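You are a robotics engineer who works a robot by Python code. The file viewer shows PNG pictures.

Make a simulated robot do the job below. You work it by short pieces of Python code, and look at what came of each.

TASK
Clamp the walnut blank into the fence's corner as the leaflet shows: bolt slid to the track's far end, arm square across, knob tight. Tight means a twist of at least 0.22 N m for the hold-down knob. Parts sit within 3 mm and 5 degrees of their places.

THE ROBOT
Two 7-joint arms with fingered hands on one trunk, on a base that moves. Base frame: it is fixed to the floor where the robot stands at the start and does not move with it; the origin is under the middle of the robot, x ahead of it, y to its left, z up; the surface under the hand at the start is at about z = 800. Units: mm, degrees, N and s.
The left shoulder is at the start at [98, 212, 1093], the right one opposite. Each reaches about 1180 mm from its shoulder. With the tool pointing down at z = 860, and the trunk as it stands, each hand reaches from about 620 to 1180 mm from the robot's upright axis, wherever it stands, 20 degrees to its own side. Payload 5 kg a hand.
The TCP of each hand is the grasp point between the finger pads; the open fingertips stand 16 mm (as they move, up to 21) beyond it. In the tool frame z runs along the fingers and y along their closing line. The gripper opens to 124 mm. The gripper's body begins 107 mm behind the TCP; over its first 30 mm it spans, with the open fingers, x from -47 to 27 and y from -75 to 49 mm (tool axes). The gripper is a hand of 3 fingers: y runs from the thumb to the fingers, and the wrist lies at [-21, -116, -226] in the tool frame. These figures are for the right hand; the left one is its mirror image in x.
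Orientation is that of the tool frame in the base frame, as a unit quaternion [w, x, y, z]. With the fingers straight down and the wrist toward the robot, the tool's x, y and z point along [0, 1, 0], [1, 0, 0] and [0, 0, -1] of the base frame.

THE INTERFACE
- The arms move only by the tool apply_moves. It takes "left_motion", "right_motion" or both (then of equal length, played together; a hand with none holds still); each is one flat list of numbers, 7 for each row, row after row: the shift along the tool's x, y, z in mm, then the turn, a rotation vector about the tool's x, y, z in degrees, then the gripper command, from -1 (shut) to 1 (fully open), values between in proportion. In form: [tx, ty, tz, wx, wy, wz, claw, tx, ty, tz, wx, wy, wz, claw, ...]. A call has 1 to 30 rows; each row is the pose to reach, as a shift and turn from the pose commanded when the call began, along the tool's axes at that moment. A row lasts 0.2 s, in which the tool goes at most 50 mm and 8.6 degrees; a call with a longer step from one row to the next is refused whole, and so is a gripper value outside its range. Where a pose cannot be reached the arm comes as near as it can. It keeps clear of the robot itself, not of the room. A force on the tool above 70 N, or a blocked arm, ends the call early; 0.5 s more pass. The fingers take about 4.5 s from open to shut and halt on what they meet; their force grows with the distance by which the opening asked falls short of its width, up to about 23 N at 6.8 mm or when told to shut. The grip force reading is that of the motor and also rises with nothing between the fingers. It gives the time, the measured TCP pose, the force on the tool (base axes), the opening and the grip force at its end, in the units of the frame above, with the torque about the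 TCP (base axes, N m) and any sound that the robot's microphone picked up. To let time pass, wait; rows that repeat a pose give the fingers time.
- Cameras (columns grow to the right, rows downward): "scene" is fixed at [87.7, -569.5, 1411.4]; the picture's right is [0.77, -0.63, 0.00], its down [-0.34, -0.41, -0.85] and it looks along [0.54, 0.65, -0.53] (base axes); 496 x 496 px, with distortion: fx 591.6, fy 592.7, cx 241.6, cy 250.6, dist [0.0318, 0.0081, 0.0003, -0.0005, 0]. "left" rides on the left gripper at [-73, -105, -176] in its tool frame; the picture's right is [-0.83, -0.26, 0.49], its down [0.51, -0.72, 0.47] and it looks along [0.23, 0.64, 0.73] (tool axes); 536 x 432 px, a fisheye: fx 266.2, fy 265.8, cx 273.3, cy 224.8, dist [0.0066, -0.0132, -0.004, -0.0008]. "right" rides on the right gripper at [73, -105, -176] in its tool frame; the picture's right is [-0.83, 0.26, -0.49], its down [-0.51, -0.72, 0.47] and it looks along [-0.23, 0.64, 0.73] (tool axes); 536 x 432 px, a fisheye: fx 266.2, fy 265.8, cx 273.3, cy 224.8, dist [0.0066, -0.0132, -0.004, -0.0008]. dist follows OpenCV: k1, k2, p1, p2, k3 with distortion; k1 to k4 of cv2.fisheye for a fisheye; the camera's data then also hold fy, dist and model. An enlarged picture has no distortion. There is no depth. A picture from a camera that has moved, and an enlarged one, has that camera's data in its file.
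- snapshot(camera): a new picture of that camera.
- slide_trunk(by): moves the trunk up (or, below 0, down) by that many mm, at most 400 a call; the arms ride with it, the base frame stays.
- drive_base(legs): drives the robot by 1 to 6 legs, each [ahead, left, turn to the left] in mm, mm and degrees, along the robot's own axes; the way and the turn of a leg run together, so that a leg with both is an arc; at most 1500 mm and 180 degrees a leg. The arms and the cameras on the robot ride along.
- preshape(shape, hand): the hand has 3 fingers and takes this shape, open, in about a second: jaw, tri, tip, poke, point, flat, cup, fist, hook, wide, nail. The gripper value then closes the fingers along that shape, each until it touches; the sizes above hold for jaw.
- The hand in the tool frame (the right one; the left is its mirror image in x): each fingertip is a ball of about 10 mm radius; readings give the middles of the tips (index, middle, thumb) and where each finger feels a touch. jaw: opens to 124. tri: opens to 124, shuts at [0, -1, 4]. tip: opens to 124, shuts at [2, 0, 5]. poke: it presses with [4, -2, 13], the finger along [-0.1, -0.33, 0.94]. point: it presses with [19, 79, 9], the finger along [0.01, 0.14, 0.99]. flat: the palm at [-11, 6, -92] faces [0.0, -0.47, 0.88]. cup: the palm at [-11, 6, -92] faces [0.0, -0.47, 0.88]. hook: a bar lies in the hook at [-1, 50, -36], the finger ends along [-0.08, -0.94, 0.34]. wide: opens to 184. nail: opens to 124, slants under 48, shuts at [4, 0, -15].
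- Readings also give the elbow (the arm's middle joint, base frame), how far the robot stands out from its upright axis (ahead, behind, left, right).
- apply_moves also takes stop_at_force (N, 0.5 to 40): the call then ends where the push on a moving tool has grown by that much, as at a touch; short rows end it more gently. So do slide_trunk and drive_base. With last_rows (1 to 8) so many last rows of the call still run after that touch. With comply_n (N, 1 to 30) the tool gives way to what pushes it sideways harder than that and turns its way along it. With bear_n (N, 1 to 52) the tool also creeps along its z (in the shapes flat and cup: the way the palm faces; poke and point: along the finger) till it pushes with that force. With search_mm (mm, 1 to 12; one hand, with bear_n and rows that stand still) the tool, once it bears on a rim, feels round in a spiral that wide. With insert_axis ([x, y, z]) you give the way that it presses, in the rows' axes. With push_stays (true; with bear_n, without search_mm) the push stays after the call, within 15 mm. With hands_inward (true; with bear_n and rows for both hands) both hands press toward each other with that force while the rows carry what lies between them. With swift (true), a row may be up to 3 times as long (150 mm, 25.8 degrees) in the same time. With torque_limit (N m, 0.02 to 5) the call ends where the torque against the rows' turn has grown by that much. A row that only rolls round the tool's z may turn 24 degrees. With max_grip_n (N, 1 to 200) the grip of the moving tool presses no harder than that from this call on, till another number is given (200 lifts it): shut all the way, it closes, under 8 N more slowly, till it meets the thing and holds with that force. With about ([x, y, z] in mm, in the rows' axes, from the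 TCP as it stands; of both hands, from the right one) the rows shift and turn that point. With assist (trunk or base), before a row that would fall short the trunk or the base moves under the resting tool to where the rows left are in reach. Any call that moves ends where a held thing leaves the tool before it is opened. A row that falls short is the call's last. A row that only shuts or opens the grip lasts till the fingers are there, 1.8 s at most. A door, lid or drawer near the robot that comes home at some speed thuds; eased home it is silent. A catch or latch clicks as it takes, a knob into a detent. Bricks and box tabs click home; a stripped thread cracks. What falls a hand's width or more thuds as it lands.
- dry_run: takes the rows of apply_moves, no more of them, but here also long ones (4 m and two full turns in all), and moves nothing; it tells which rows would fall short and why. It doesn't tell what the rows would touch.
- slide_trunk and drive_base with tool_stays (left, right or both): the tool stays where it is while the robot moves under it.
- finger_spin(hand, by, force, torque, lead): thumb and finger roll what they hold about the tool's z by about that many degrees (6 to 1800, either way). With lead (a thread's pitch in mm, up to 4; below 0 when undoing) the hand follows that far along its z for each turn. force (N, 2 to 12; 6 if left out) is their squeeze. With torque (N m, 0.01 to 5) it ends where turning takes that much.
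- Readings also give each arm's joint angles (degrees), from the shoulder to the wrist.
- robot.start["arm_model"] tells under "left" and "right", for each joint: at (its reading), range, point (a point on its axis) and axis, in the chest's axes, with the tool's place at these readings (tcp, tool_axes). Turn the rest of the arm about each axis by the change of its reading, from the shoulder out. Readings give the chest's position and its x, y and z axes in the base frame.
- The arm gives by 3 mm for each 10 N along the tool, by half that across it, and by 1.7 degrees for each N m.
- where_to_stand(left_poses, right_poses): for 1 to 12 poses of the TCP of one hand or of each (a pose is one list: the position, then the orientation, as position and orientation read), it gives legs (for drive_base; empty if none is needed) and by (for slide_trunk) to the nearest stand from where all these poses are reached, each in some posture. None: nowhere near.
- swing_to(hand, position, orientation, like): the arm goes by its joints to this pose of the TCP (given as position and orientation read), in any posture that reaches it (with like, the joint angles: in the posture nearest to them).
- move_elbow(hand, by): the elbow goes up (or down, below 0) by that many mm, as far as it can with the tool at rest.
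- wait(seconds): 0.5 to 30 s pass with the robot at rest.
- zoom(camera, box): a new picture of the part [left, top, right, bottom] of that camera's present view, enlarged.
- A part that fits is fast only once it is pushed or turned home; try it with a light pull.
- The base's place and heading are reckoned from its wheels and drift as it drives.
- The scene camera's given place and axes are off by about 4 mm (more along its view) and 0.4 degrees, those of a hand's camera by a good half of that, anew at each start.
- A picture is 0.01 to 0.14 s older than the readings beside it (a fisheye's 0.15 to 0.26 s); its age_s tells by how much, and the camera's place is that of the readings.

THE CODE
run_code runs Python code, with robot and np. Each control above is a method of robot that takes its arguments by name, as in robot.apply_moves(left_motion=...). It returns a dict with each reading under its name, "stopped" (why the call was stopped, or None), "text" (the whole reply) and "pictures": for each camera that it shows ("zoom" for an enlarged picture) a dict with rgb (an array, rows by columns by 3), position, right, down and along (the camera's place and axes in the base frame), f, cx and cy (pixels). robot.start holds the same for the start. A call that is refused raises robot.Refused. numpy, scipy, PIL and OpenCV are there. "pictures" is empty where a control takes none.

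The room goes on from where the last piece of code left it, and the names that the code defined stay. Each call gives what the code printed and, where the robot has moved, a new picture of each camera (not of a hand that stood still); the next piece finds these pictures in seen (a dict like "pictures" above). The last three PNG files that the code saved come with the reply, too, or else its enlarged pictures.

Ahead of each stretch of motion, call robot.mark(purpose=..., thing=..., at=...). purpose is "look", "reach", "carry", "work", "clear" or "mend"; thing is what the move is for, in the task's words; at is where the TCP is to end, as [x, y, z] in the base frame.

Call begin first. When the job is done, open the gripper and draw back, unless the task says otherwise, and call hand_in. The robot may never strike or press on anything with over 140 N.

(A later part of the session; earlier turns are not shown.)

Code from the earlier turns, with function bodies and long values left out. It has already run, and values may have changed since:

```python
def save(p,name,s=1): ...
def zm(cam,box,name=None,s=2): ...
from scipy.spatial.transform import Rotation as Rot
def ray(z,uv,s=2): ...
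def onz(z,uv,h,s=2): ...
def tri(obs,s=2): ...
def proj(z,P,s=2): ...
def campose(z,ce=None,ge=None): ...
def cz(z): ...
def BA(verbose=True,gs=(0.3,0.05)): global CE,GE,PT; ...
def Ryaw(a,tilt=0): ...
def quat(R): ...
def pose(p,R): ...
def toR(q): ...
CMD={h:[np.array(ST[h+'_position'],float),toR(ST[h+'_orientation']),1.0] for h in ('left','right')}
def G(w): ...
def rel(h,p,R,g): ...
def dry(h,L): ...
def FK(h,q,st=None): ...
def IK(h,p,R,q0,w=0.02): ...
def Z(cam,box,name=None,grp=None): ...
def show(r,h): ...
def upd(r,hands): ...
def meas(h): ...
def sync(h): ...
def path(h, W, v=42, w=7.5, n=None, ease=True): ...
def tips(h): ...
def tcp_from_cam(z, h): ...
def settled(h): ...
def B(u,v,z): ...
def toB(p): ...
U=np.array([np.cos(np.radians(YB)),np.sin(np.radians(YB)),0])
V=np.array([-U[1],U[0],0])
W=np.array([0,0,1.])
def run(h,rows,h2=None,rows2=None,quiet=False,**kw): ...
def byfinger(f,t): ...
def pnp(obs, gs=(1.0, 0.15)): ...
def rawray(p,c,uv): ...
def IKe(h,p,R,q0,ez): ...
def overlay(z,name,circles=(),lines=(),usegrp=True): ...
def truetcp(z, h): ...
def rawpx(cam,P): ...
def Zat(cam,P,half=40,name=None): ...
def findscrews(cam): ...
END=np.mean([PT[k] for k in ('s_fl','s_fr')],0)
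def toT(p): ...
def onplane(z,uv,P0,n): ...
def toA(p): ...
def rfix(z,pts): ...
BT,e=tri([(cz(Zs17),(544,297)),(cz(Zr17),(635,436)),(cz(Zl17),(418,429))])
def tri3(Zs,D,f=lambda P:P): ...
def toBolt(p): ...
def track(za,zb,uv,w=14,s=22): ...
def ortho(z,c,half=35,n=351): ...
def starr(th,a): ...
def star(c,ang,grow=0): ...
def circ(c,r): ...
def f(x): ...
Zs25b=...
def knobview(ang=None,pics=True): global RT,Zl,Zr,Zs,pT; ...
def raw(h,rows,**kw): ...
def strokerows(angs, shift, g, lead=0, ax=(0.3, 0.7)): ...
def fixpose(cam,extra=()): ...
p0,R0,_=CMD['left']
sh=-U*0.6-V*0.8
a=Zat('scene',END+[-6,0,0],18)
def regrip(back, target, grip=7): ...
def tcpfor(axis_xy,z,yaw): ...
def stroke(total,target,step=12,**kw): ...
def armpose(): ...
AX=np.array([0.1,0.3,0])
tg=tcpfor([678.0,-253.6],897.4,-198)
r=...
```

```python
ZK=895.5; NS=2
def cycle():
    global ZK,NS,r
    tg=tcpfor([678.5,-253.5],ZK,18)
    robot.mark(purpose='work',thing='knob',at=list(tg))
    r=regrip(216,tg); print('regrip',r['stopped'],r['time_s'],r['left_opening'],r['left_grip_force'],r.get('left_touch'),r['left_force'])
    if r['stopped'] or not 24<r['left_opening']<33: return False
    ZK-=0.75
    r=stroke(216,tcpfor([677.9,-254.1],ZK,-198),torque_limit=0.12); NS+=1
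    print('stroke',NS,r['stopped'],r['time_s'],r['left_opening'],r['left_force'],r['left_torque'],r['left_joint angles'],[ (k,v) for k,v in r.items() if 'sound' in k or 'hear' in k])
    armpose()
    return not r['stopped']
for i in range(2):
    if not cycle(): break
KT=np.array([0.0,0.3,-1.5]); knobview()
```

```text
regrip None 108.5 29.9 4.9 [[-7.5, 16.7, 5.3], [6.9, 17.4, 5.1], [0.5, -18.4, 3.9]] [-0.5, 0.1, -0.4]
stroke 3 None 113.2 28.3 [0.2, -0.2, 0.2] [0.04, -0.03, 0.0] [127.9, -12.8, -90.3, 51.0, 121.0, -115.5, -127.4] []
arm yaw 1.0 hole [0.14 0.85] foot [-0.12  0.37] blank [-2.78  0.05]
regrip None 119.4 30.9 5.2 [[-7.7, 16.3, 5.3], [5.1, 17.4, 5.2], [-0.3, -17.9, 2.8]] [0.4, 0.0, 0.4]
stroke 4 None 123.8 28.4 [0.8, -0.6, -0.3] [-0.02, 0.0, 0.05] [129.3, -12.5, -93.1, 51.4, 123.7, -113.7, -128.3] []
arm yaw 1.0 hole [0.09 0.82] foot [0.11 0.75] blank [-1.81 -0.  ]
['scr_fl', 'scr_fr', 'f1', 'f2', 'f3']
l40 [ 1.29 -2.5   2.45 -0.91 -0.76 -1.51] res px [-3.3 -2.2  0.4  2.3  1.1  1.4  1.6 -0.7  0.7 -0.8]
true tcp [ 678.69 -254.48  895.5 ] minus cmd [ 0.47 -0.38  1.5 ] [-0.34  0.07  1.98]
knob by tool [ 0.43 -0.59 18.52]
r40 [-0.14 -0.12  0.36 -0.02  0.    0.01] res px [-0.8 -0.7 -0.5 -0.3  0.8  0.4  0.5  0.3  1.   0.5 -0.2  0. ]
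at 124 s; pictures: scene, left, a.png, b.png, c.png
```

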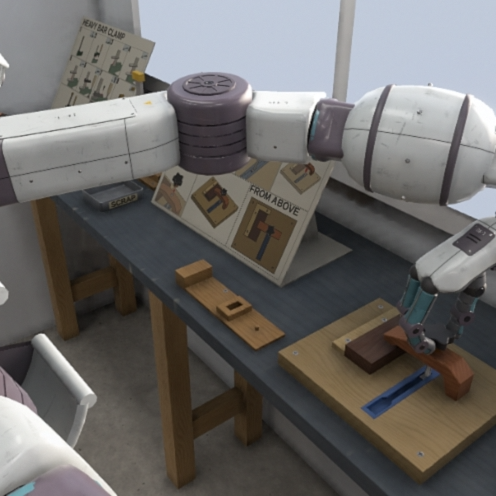

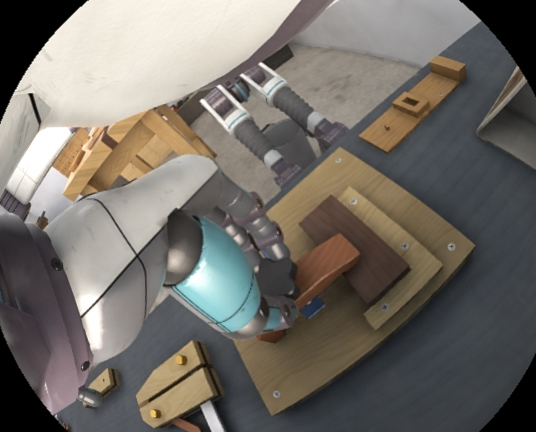

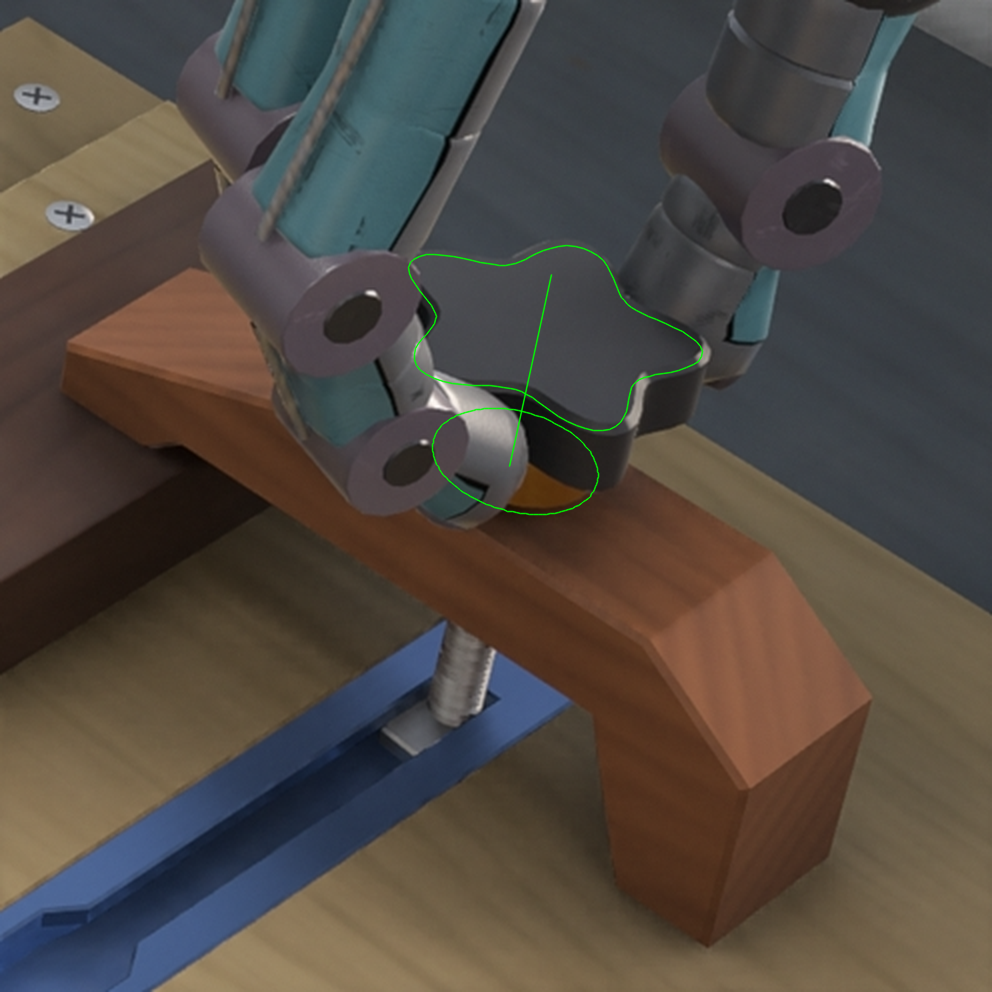

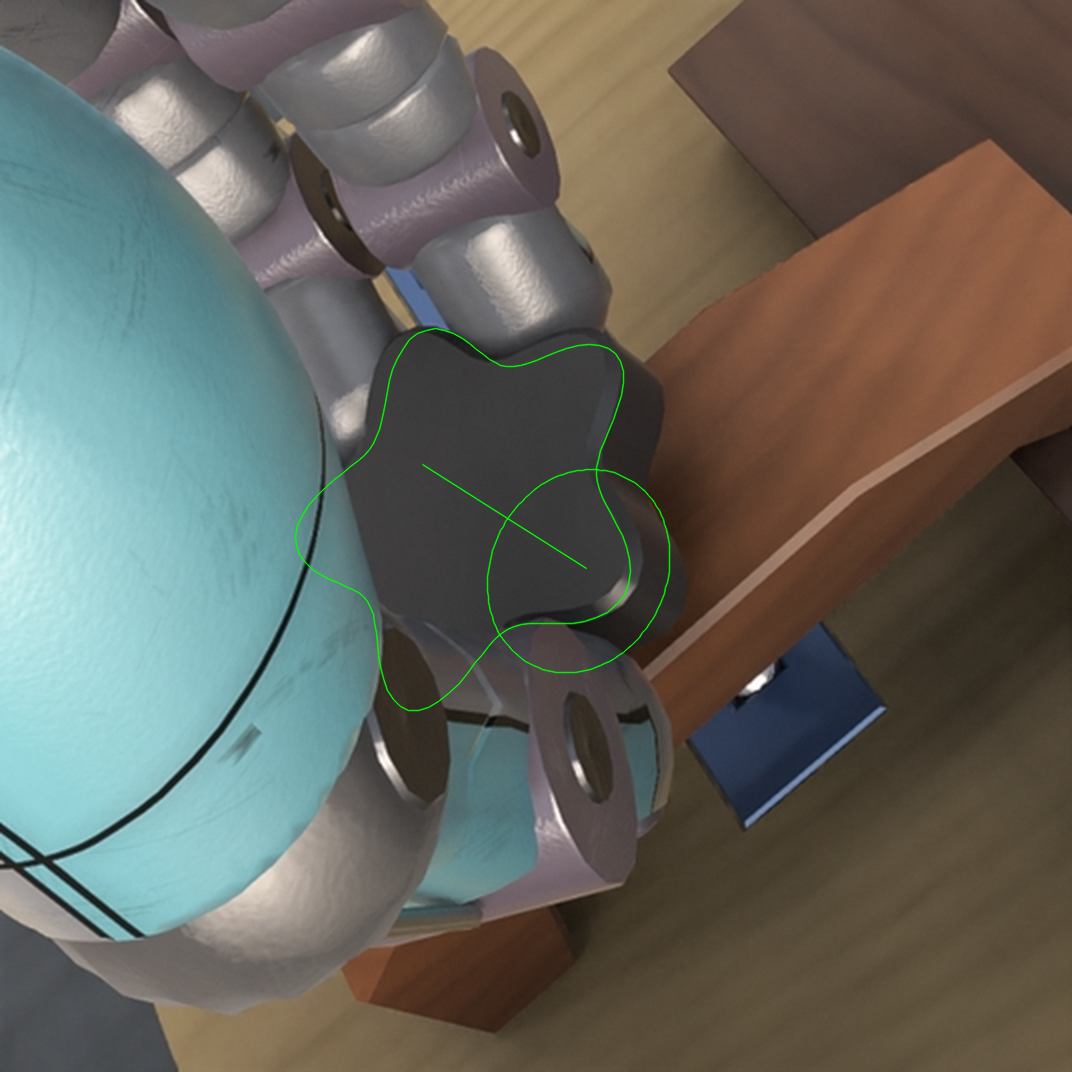

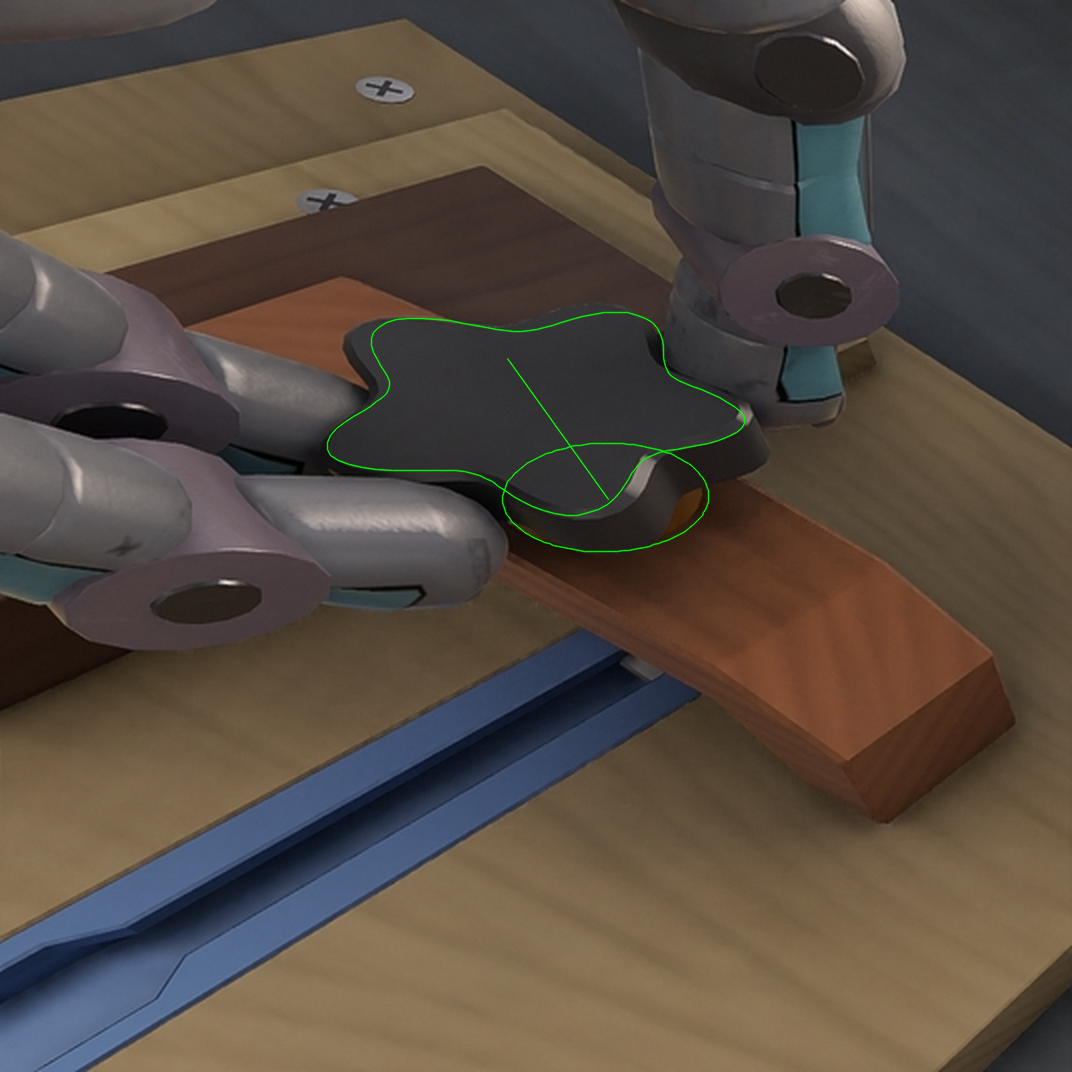

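```python
def cycle(step=8.3):
    global ZK,NS,r
    tg=tcpfor([678.5,-253.5],ZK,18)
    robot.mark(purpose='work',thing='knob',at=list(tg))
    r=regrip(216,tg,grip=7); print('regrip',r['stopped'],r['time_s'],r['left_opening'],r['left_grip_force'],r.get('left_touch'),r['left_force'],r['left_torque'])
    if r['stopped'] or not 24<r['left_opening']<33: return False
    ZK=max(ZK-0.75,892.8)
    r=stroke(216,tcpfor([677.9,-254.1],ZK,-198),step=step,torque_limit=0.12,max_grip_n=12); NS+=1
    print('stroke',NS); show(r,'left')
    armpose()
    return not r['stopped']
def yaw(R): y=R.apply([0,1,0]); return np.degrees(np.arctan2(y[1],y[0]))
cycle(); print('yaw',yaw(meas('left')[1]))
knobview()
```

```text
regrip None 129.6 29.0 5.2 [[-8.3, 15.9, 4.4], [7.0, 19.5, 4.9], [0.6, -17.4, 4.0]] [1.2, 0.2, 0.0] [-0.01, -0.03, 0.01]
stroke 5
stopped: None t 135.5
   left_position [678.7, -252.8, 893.7]
   left_orientation [0.001, -0.587, 0.809, 0.002]
   left_force [-0.4, -0.3, 0.1]
   left_torque [0.01, 0.05, 0.02]
   left_opening 27.4
   left_grip_force 8.6
   left_shape tri
   left_fingertips [[-13.3, 21.9, 5.3], [13.2, 22.4, 5.3], [-0.1, -26.4, 4.4]]
   left_touch [[-9.1, 16.2, 4.9], [6.9, 17.9, 5.8], [0.5, -17.9, 4.1]]
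   left_joint angles [128.0, -12.7, -90.9, 51.2, 121.2, -115.2, -127.5]
   left_elbow [553.5, 72.4, 1115.3]
   left joints allow a turn about the tool's z of [40.0, -300.0]
   base [1.6, -0.1, -0.6] chest [81.0, -0.4, 1107.4]
arm yaw 1.0 hole [0.08 0.62] foot [-0.01  0.84] blank [-4.1   0.02]
yaw 161.92854731385316
['scr_nl', 'scr_fl', 'scr_fr', 'f1', 'f2', 'f3']
l42 [ 1.2   2.16  1.72  0.09 -0.41 -0.15] res px [-1.  -1.5 -2.5  0.6  0.2  0.4  1.1  0.   1.5  0.3  0.8 -0.1]
true tcp [ 678.73 -253.26  893.48] minus cmd [0.52 0.84 0.23] [0.03 0.37 0.25]
knob by tool [ 0.44  0.64 16.5 ]
r42 [ 0.   -0.19 -0.05  0.   -0.01  0.01] res px [-0.7 -0.3 -0.4 -0.   0.9 -0.3  0.4  0.2  0.7  1.  -0.2 -0.1]
at 136 s; pictures: scene, a.png, b.png, c.png
```

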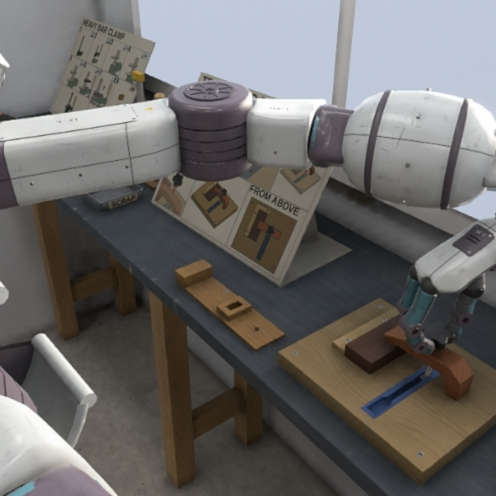

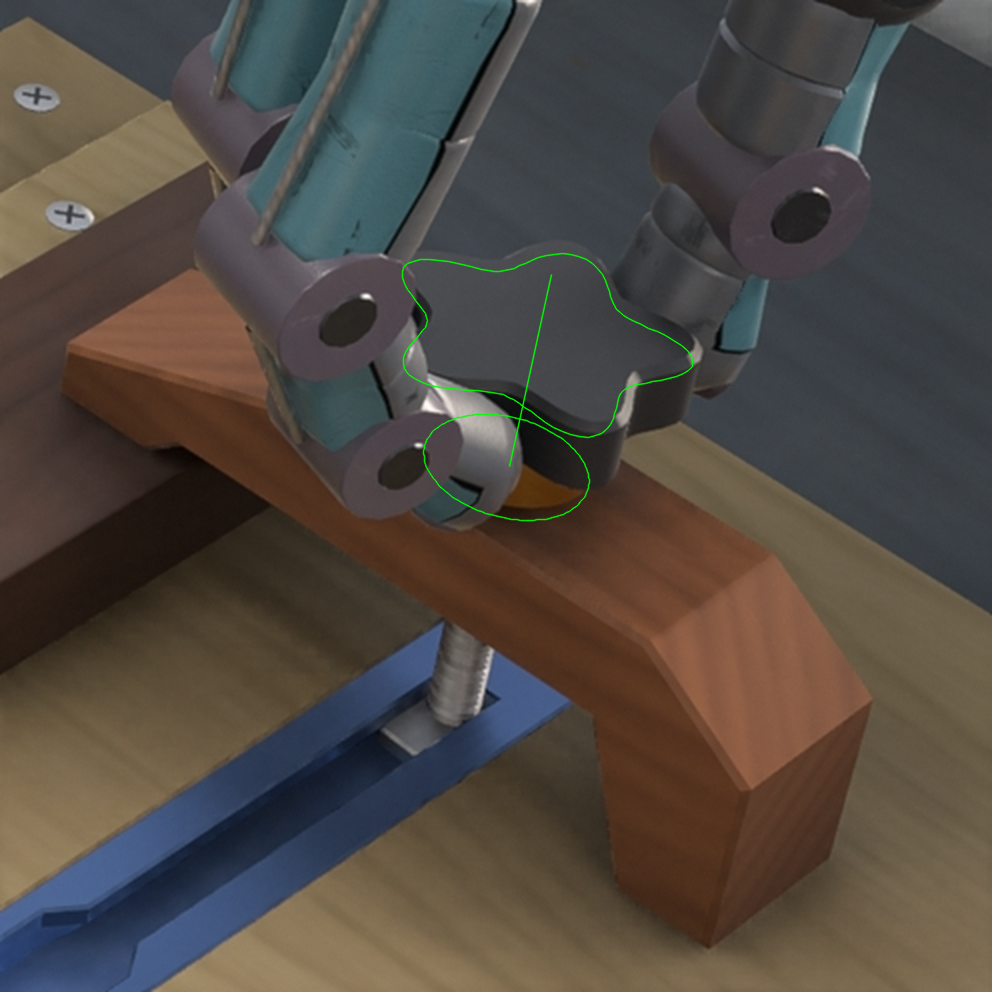

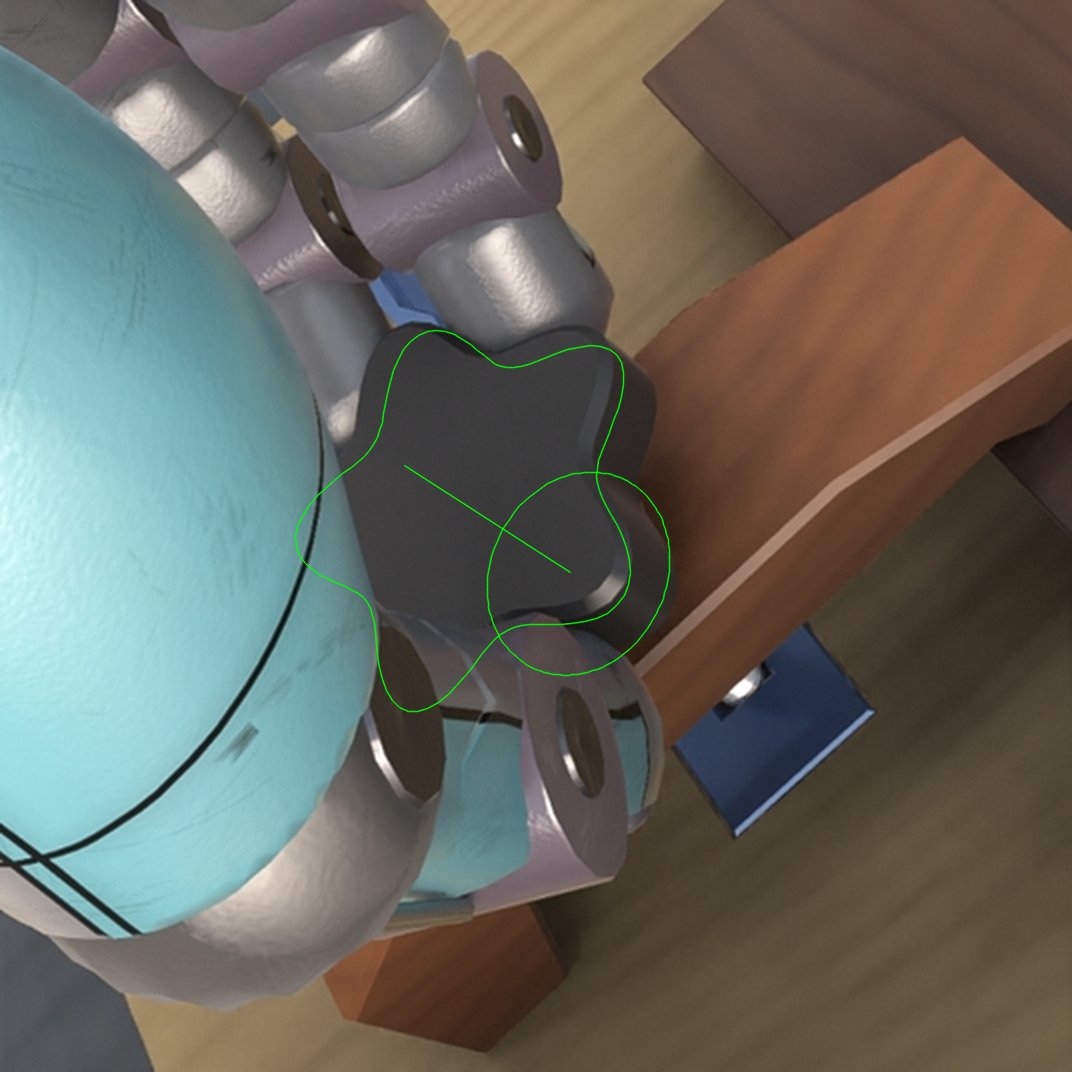

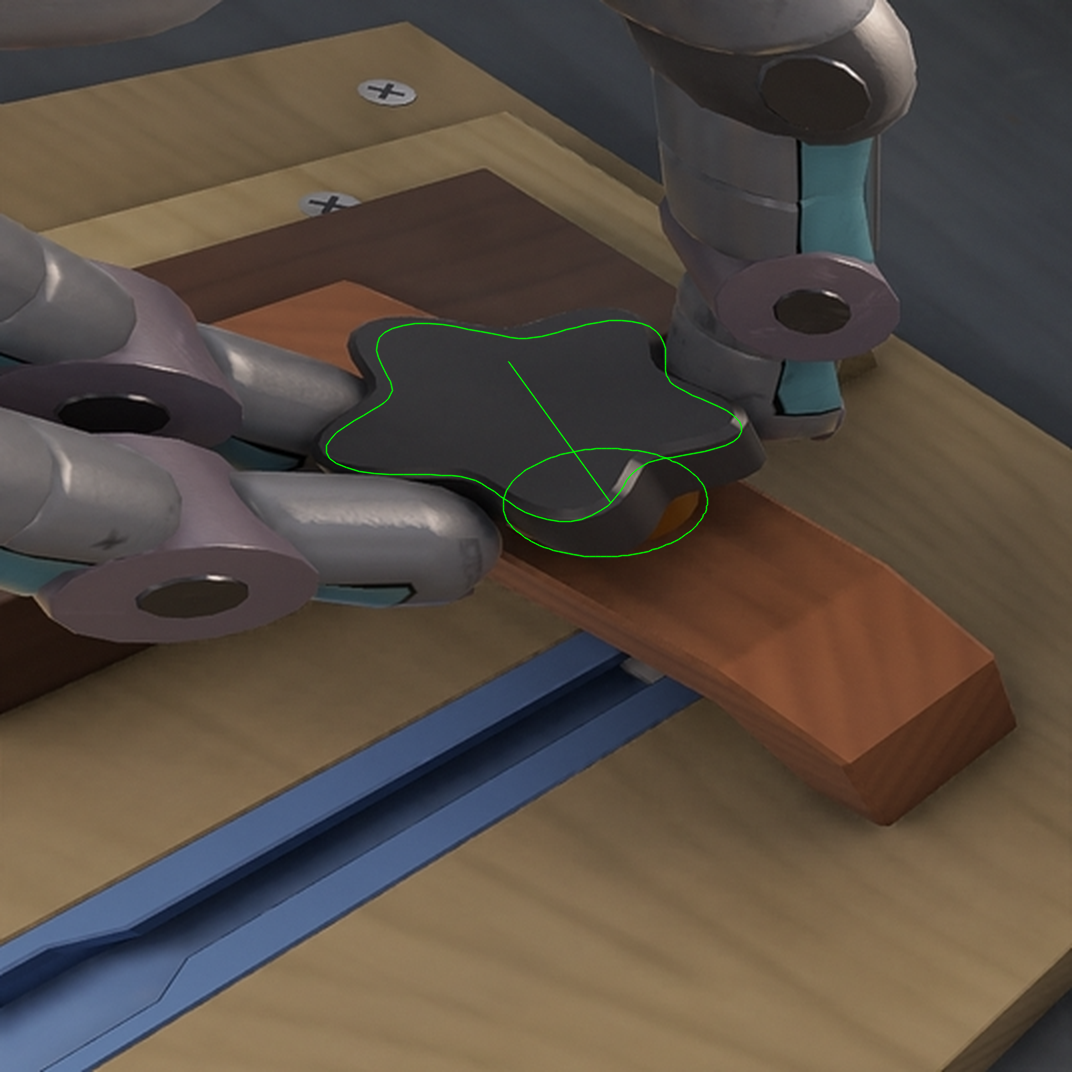

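```python
ZK=894.0
for i in range(2):
    if not cycle(): break
print('yaw',yaw(meas('left')[1]))
knobview()
```

```text
regrip None 141.4 30.2 5.4 [[-8.6, 17.7, 5.2], [6.1, 22.0, 4.3], [1.1, -17.4, 4.4]] [-0.7, -1.1, 0.2] [0.0, -0.01, 0.01]
stroke 6
stopped: None t 147.3
   left_position [677.0, -252.7, 895.2]
   left_orientation [-0.003, -0.586, 0.81, 0.0]
   left_force [0.1, 0.0, 2.9]
   left_torque [-0.03, 0.01, 0.08]
   left_opening 27.9
   left_grip_force 11.9
   left_shape tri
   left_fingertips [[-12.4, 23.1, 4.5], [12.9, 25.1, 5.4], [0.0, -24.6, 5.3]]
   left_touch [[-7.3, 16.9, 5.1], [6.4, 20.1, 4.4], [0.9, -17.6, 3.6]]
   left_joint angles [129.0, -12.5, -92.8, 51.4, 123.3, -114.1, -128.3]
   left_elbow [555.5, 72.1, 1120.7]
   left joints allow a turn about the tool's z of [40.0, -300.0]
   base [1.6, -0.1, -0.6] chest [80.3, -0.8, 1108.4]
arm yaw 1.3 hole [-0.64  0.54] foot [-0.6   0.19] blank [-4.23  0.12]
regrip None 152.9 28.2 6.4 [[-8.8, 15.2, 5.6], [5.4, 17.5, 5.4], [-0.1, -18.8, 3.8]] [0.5, 0.4, -0.2] [-0.03, 0.03, 0.05]
stroke 7
stopped: None t 158.7
   left_position [678.1, -253.3, 894.6]
   left_orientation [-0.003, -0.586, 0.81, 0.002]
   left_force [-2.0, -0.3, 1.0]
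   left_torque [0.05, 0.1, 0.07]
   left_opening 25.2
   left_grip_force 12.0
   left_shape tri
   left_fingertips [[-12.6, 20.7, 5.2], [11.7, 23.5, 5.0], [-0.4, -27.8, 3.6]]
   left_touch [[-8.7, 15.3, 6.3], [7.0, 16.5, 5.0], [0.3, -19.1, 4.0]]
   left_joint angles [127.7, -12.9, -90.4, 50.6, 120.8, -115.7, -127.9]
   left_elbow [554.3, 70.9, 1112.0]
   left joints allow a turn about the tool's z of [40.0, -300.0]
   base [1.6, -0.1, -0.6] chest [81.2, -0.4, 1108.2]
arm yaw 1.0 hole [0.43 0.99] foot [0.29 0.89] blank [0. 0.]
yaw 161.7677388786854
['scr_nl', 'scr_fl', 'scr_fr', 'f1', 'f2', 'f3']
l46 [ 0.39 -1.14  1.67 -0.53 -0.32 -0.8 ] res px [ 0.3  0.1 -2.1 -2.1  0.2  1.2  1.1  1.   1.  -0.3 -0.1  0.3]
true tcp [ 679.48 -252.91  893.85] minus cmd [1.26 1.18 1.05] [0.12 0.33 0.67]
knob by tool [ 1.17  1.01 16.87]
r46 [ 0.01 -0.11 -0.2  -0.02 -0.03  0.  ] res px [-1.  -0.3 -0.8 -0.1  1.4 -0.3  0.5  0.3  0.8  0.9 -0.1 -0. ]
at 159 s; pictures: scene, a.png, b.png, c.png
```

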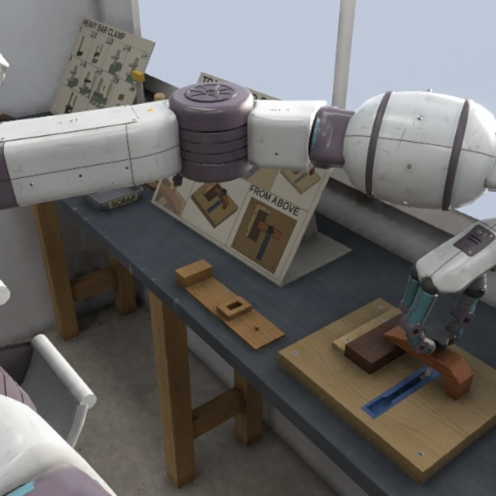

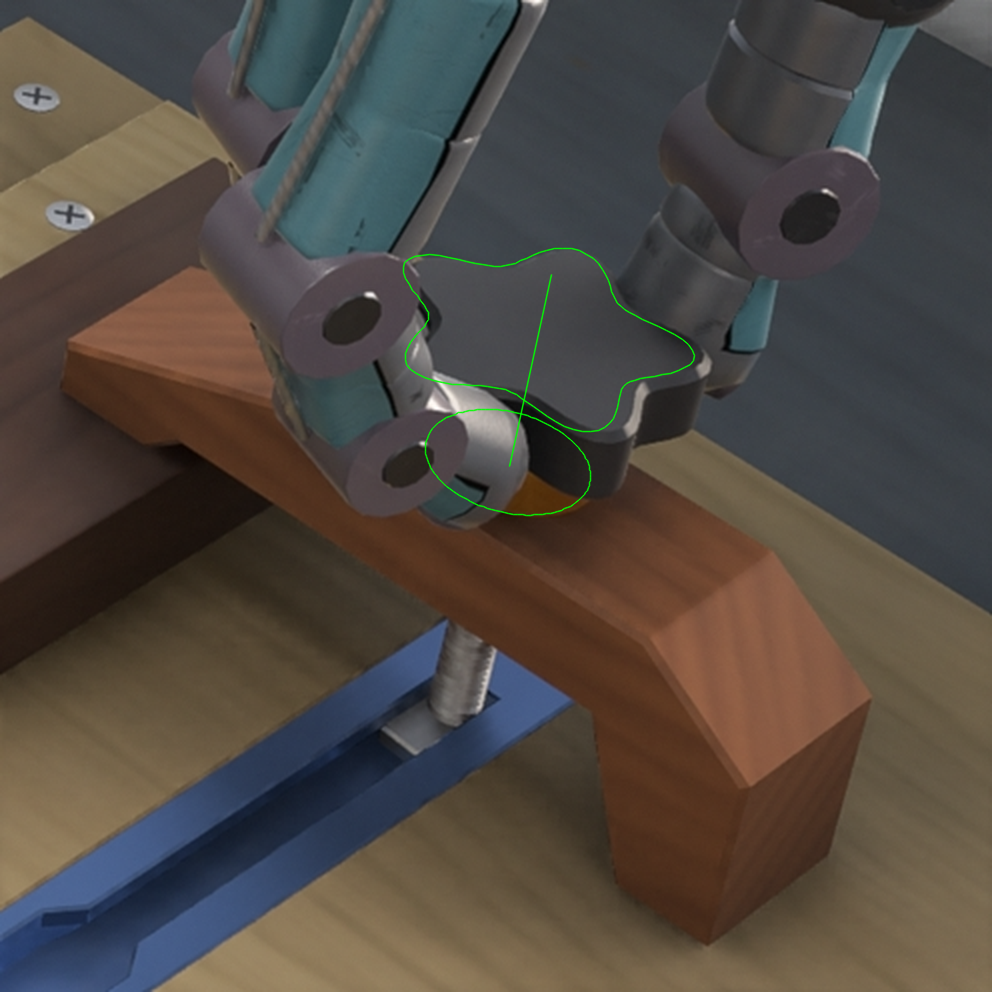

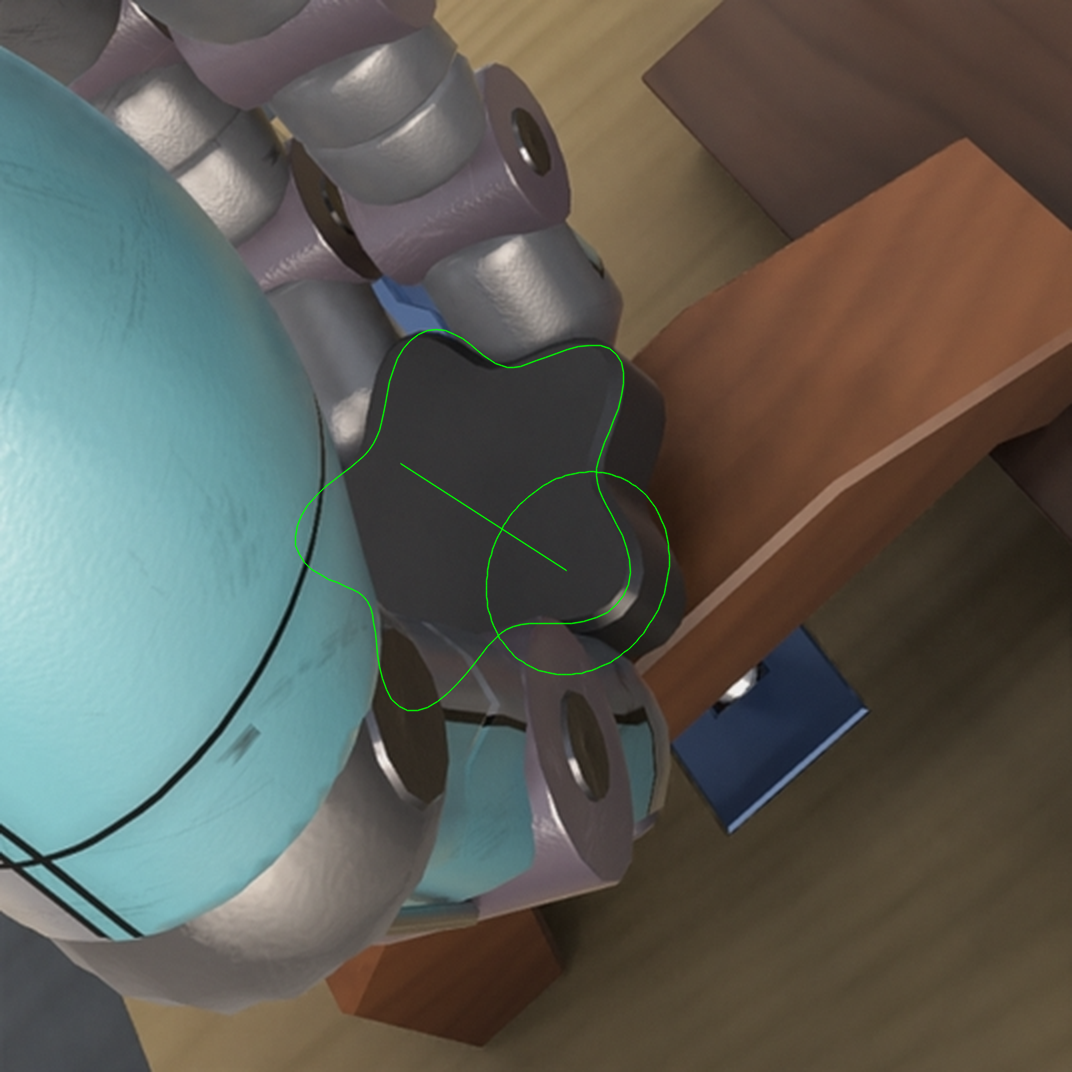

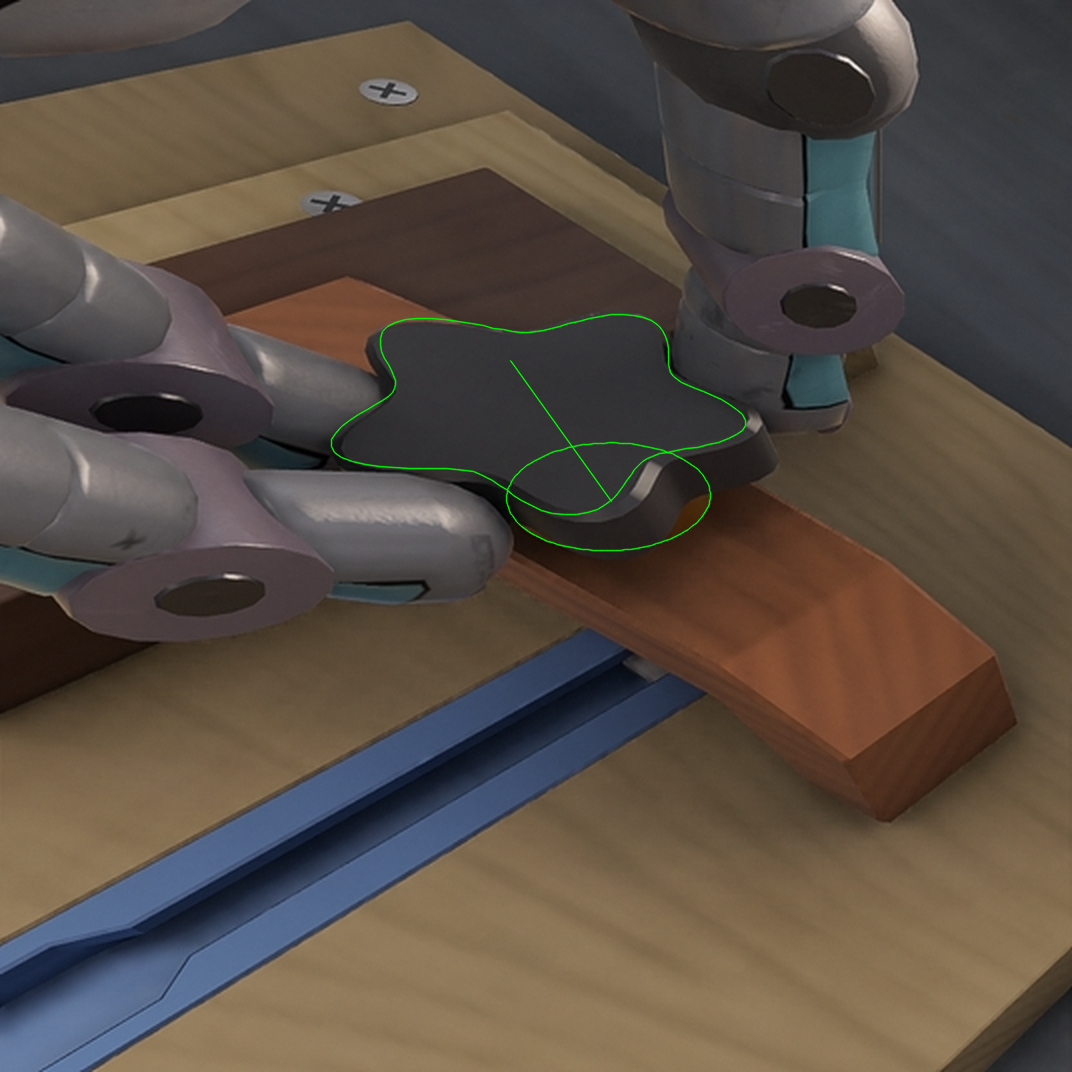

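```python
ZK=893.0
def cycle(step=8.3):
    global ZK,NS,r
    tg=tcpfor([678.5,-253.6],ZK,18)
    robot.mark(purpose='work',thing='knob',at=list(tg))
    r=regrip(216,tg,grip=7); print('regrip',r['stopped'],r['time_s'],r['left_opening'],r['left_grip_force'],r.get('left_touch'),r['left_force'],r['left_torque'])
    if r['stopped'] or not 24<r['left_opening']<33: return False
    r=stroke(216,tcpfor([677.5,-254.4],ZK,-198),step=step,torque_limit=0.14,max_grip_n=15); NS+=1
    print('stroke',NS); show(r,'left')
    armpose()
    return not r['stopped']
cycle()
print('yaw',yaw(meas('left')[1]))
knobview()
```

```text
regrip None 164.7 28.9 4.8 [[-8.2, 14.3, 5.1], [6.1, 17.9, 4.9], [0.1, -18.2, 3.3]] [0.2, 0.7, 0.3] [0.05, -0.01, -0.01]
stroke 8
stopped: None t 170.8
   left_position [677.0, -252.4, 893.7]
   left_orientation [-0.002, -0.589, 0.808, 0.001]
   left_force [0.5, 0.8, -0.6]
   left_torque [0.0, 0.01, 0.03]
   left_opening 28.0
   left_grip_force 11.0
   left_shape tri
   left_fingertips [[-12.2, 20.5, 4.7], [12.0, 22.9, 4.2], [-0.5, -26.1, 3.6]]
   left_touch [[-9.2, 14.8, 4.7], [7.6, 16.9, 4.1], [-0.3, -17.9, 4.2]]
   left_joint angles [129.1, -12.8, -93.1, 51.2, 123.5, -114.1, -128.0]
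   left_elbow [553.3, 71.1, 1122.4]
   left joints allow a turn about the tool's z of [40.0, -300.0]
   base [1.6, -0.1, -0.6] chest [81.1, -0.1, 1108.0]
arm yaw 1.0 hole [0.26 0.2 ] foot [0.18 0.42] blank [-2.64 -0.06]
yaw 162.18090064320958
['scr_nl', 'scr_fl', 'scr_fr', 'f1', 'f2', 'f3']
l48 [0.22 1.32 0.71 0.22 0.02 0.02] res px [ 0.2 -1.3 -1.2 -0.4  0.3  0.1  0.9  0.5  0.8 -0.3 -0.6  1.1]
true tcp [ 678.18 -253.96  894.22] minus cmd [0.36 0.44 1.22] [0.01 0.37 0.14]
knob by tool [-0.09 -0.08 17.24]
r48 [-0.11 -0.07  0.17 -0.    0.    0.  ] res px [-0.3 -0.7 -0.1 -0.3  0.2  0.4  0.4  0.1  0.7  0.9 -0.2 -0. ]
at 171 s; pictures: scene, a.png, b.png, c.png
```

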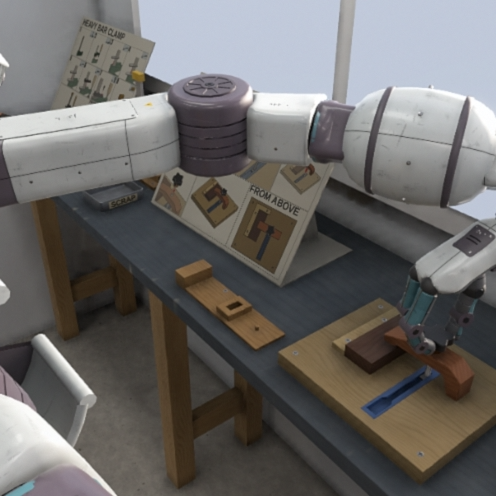

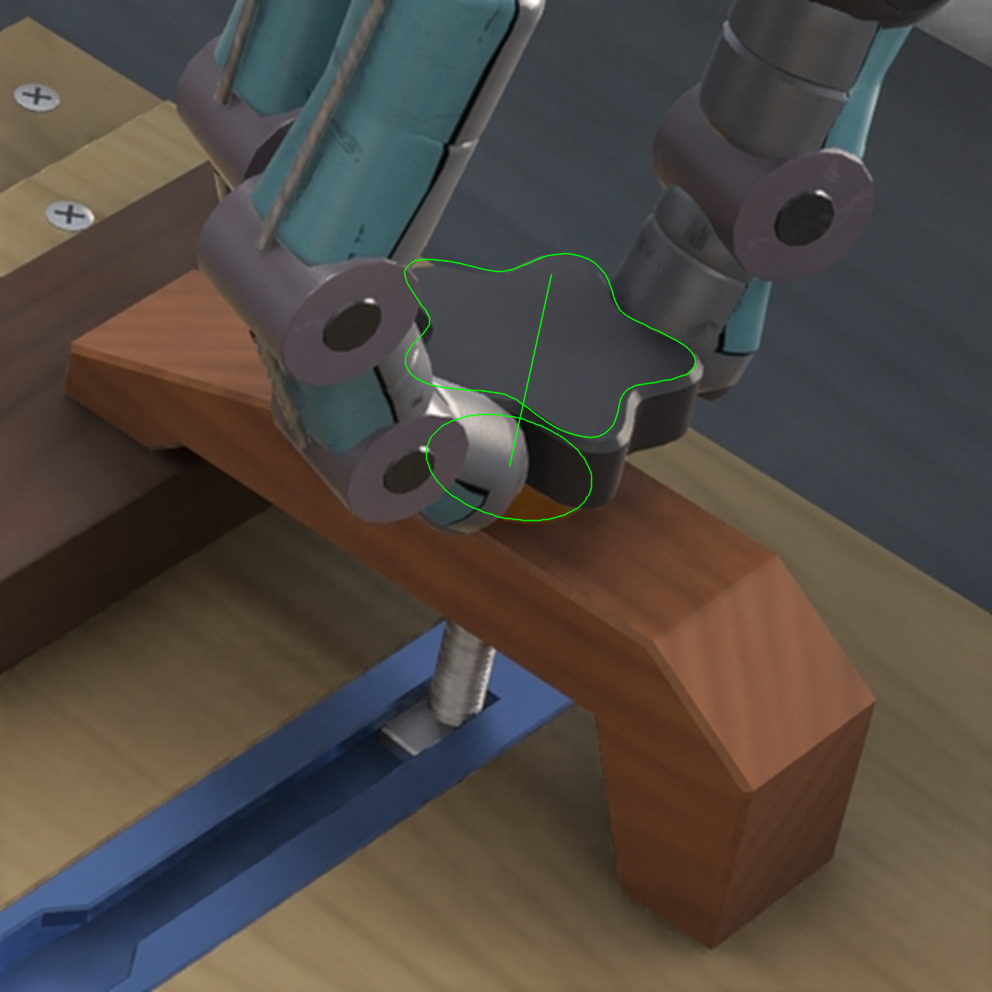

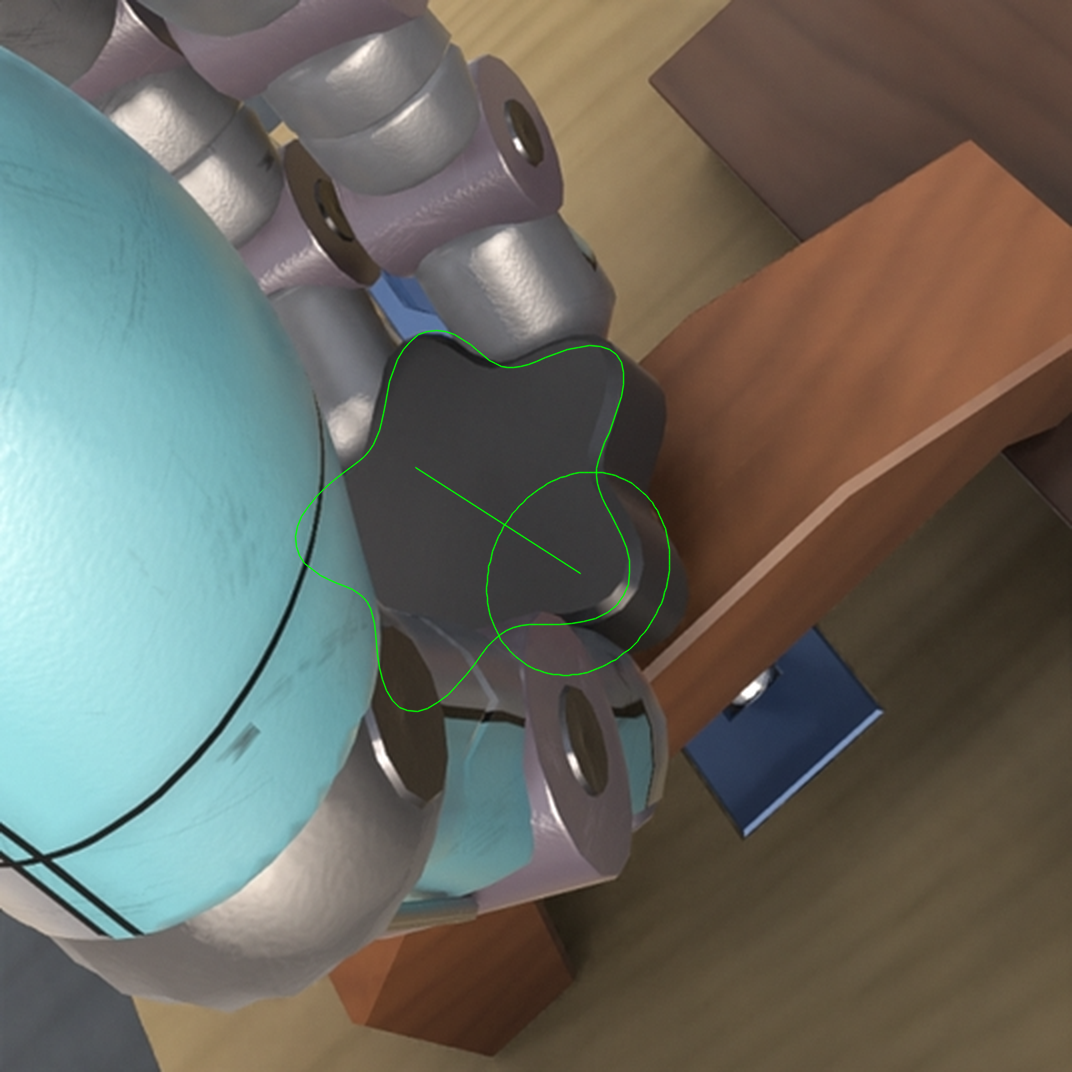

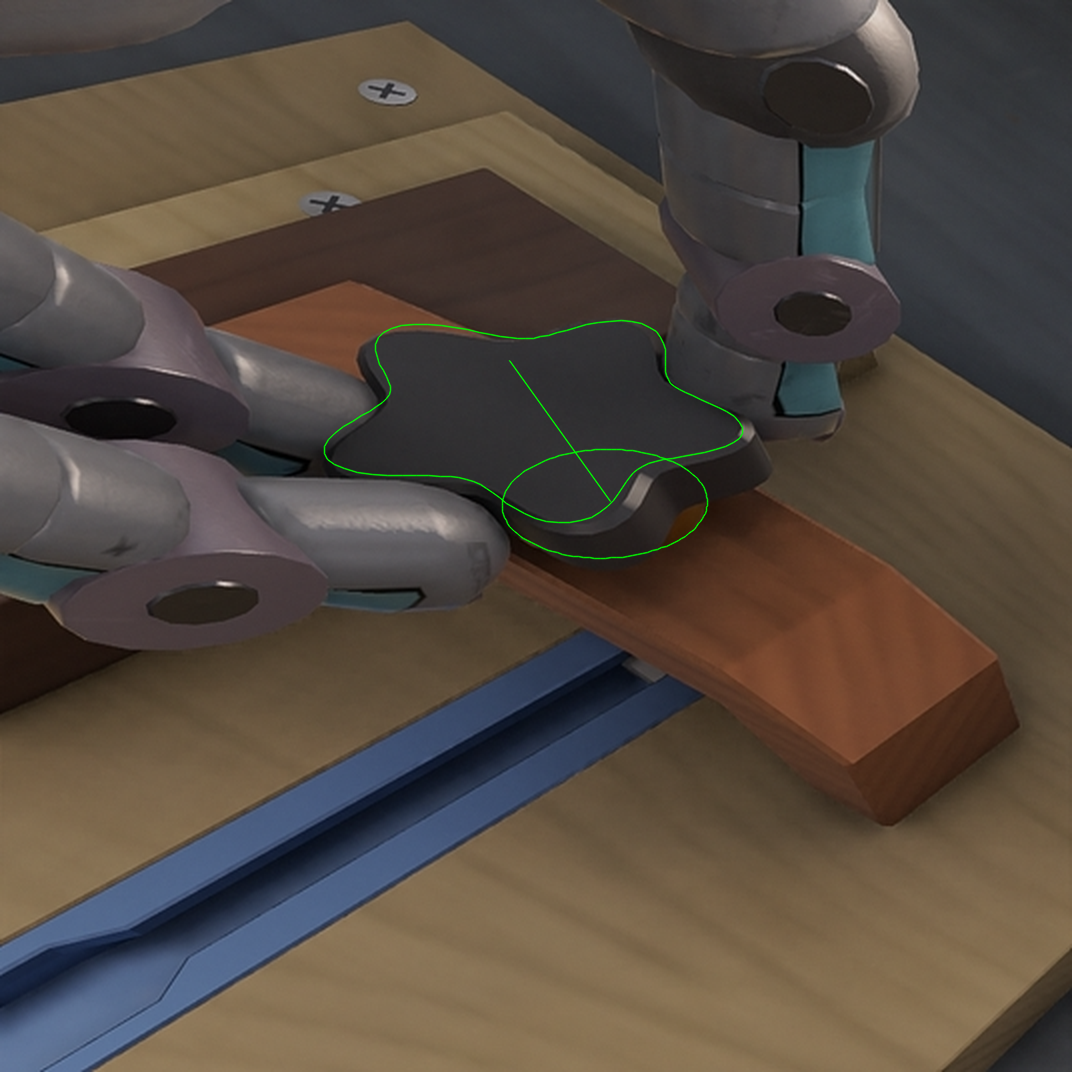

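```python
ZK=892.5
cycle()
print('yaw',yaw(meas('left')[1]))
knobview()
```

```text
regrip None 176.8 31.3 4.9 [[-8.3, 16.7, 5.4], [5.7, 20.5, 4.0], [0.4, -17.6, 4.1]] [-0.5, 0.3, -0.4] [0.01, -0.03, -0.01]
stroke 9
stopped: stopped in row 18 (left hand): the torque grew by the amount asked; the commanded pose is now the measured one t 181.1
   left_position [677.6, -251.6, 893.0]
   left_orientation [0.005, 0.965, -0.261, -0.001]
   left_force [-0.3, 3.7, 0.3]
   left_torque [0.02, 0.0, 0.08]
   left_opening 28.4
   left_grip_force 14.8
   left_shape tri
   left_fingertips [[-13.4, 21.7, 5.5], [12.5, 24.0, 3.5], [-1.4, -25.3, 4.6]]
   left_touch [[-9.4, 16.2, 4.6], [6.8, 18.9, 3.4], [0.1, -16.4, 3.4]]
   left_joint angles [124.9, 7.9, -86.4, 78.6, 118.3, -69.6, -54.3]
   left_elbow [576.1, 242.9, 1093.2]
   left joints allow a turn about the tool's z of [120.0, -230.0]
   stopped in row 18 (left hand) the torque grew by the amount asked; the commanded pose is now the measured one
   base [1.6, 0.0, -0.6] chest [81.0, 1.0, 1108.7]
arm yaw 1.0 hole [0.03 0.03] foot [0.34 1.12] blank [0. 0.]
yaw -120.26914846497743
['scr_nl', 'scr_nr', 'f1', 'f2', 'f3']
l50 [-1.59  0.74  1.71  0.09  0.03  0.11] res px [ 1.3 -0.2 -1.5  1.1 -0.9  1.3  0.7  0.3  0.1 -2.2]
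true tcp [ 678.2  -252.12  893.46] minus cmd [ 0.6  -0.52  0.46] [-0.07  0.05 -0.12]
knob by tool [ 0.01  1.43 16.48]
r50 [ 0.36  0.25  0.14  0.   -0.04 -0.02] res px [-1.3 -0.3 -0.1 -0.1  1.2 -0.3  0.8  0.5 -0.   0.2]
at 181 s; pictures: scene, left, a.png, b.png, c.png
```

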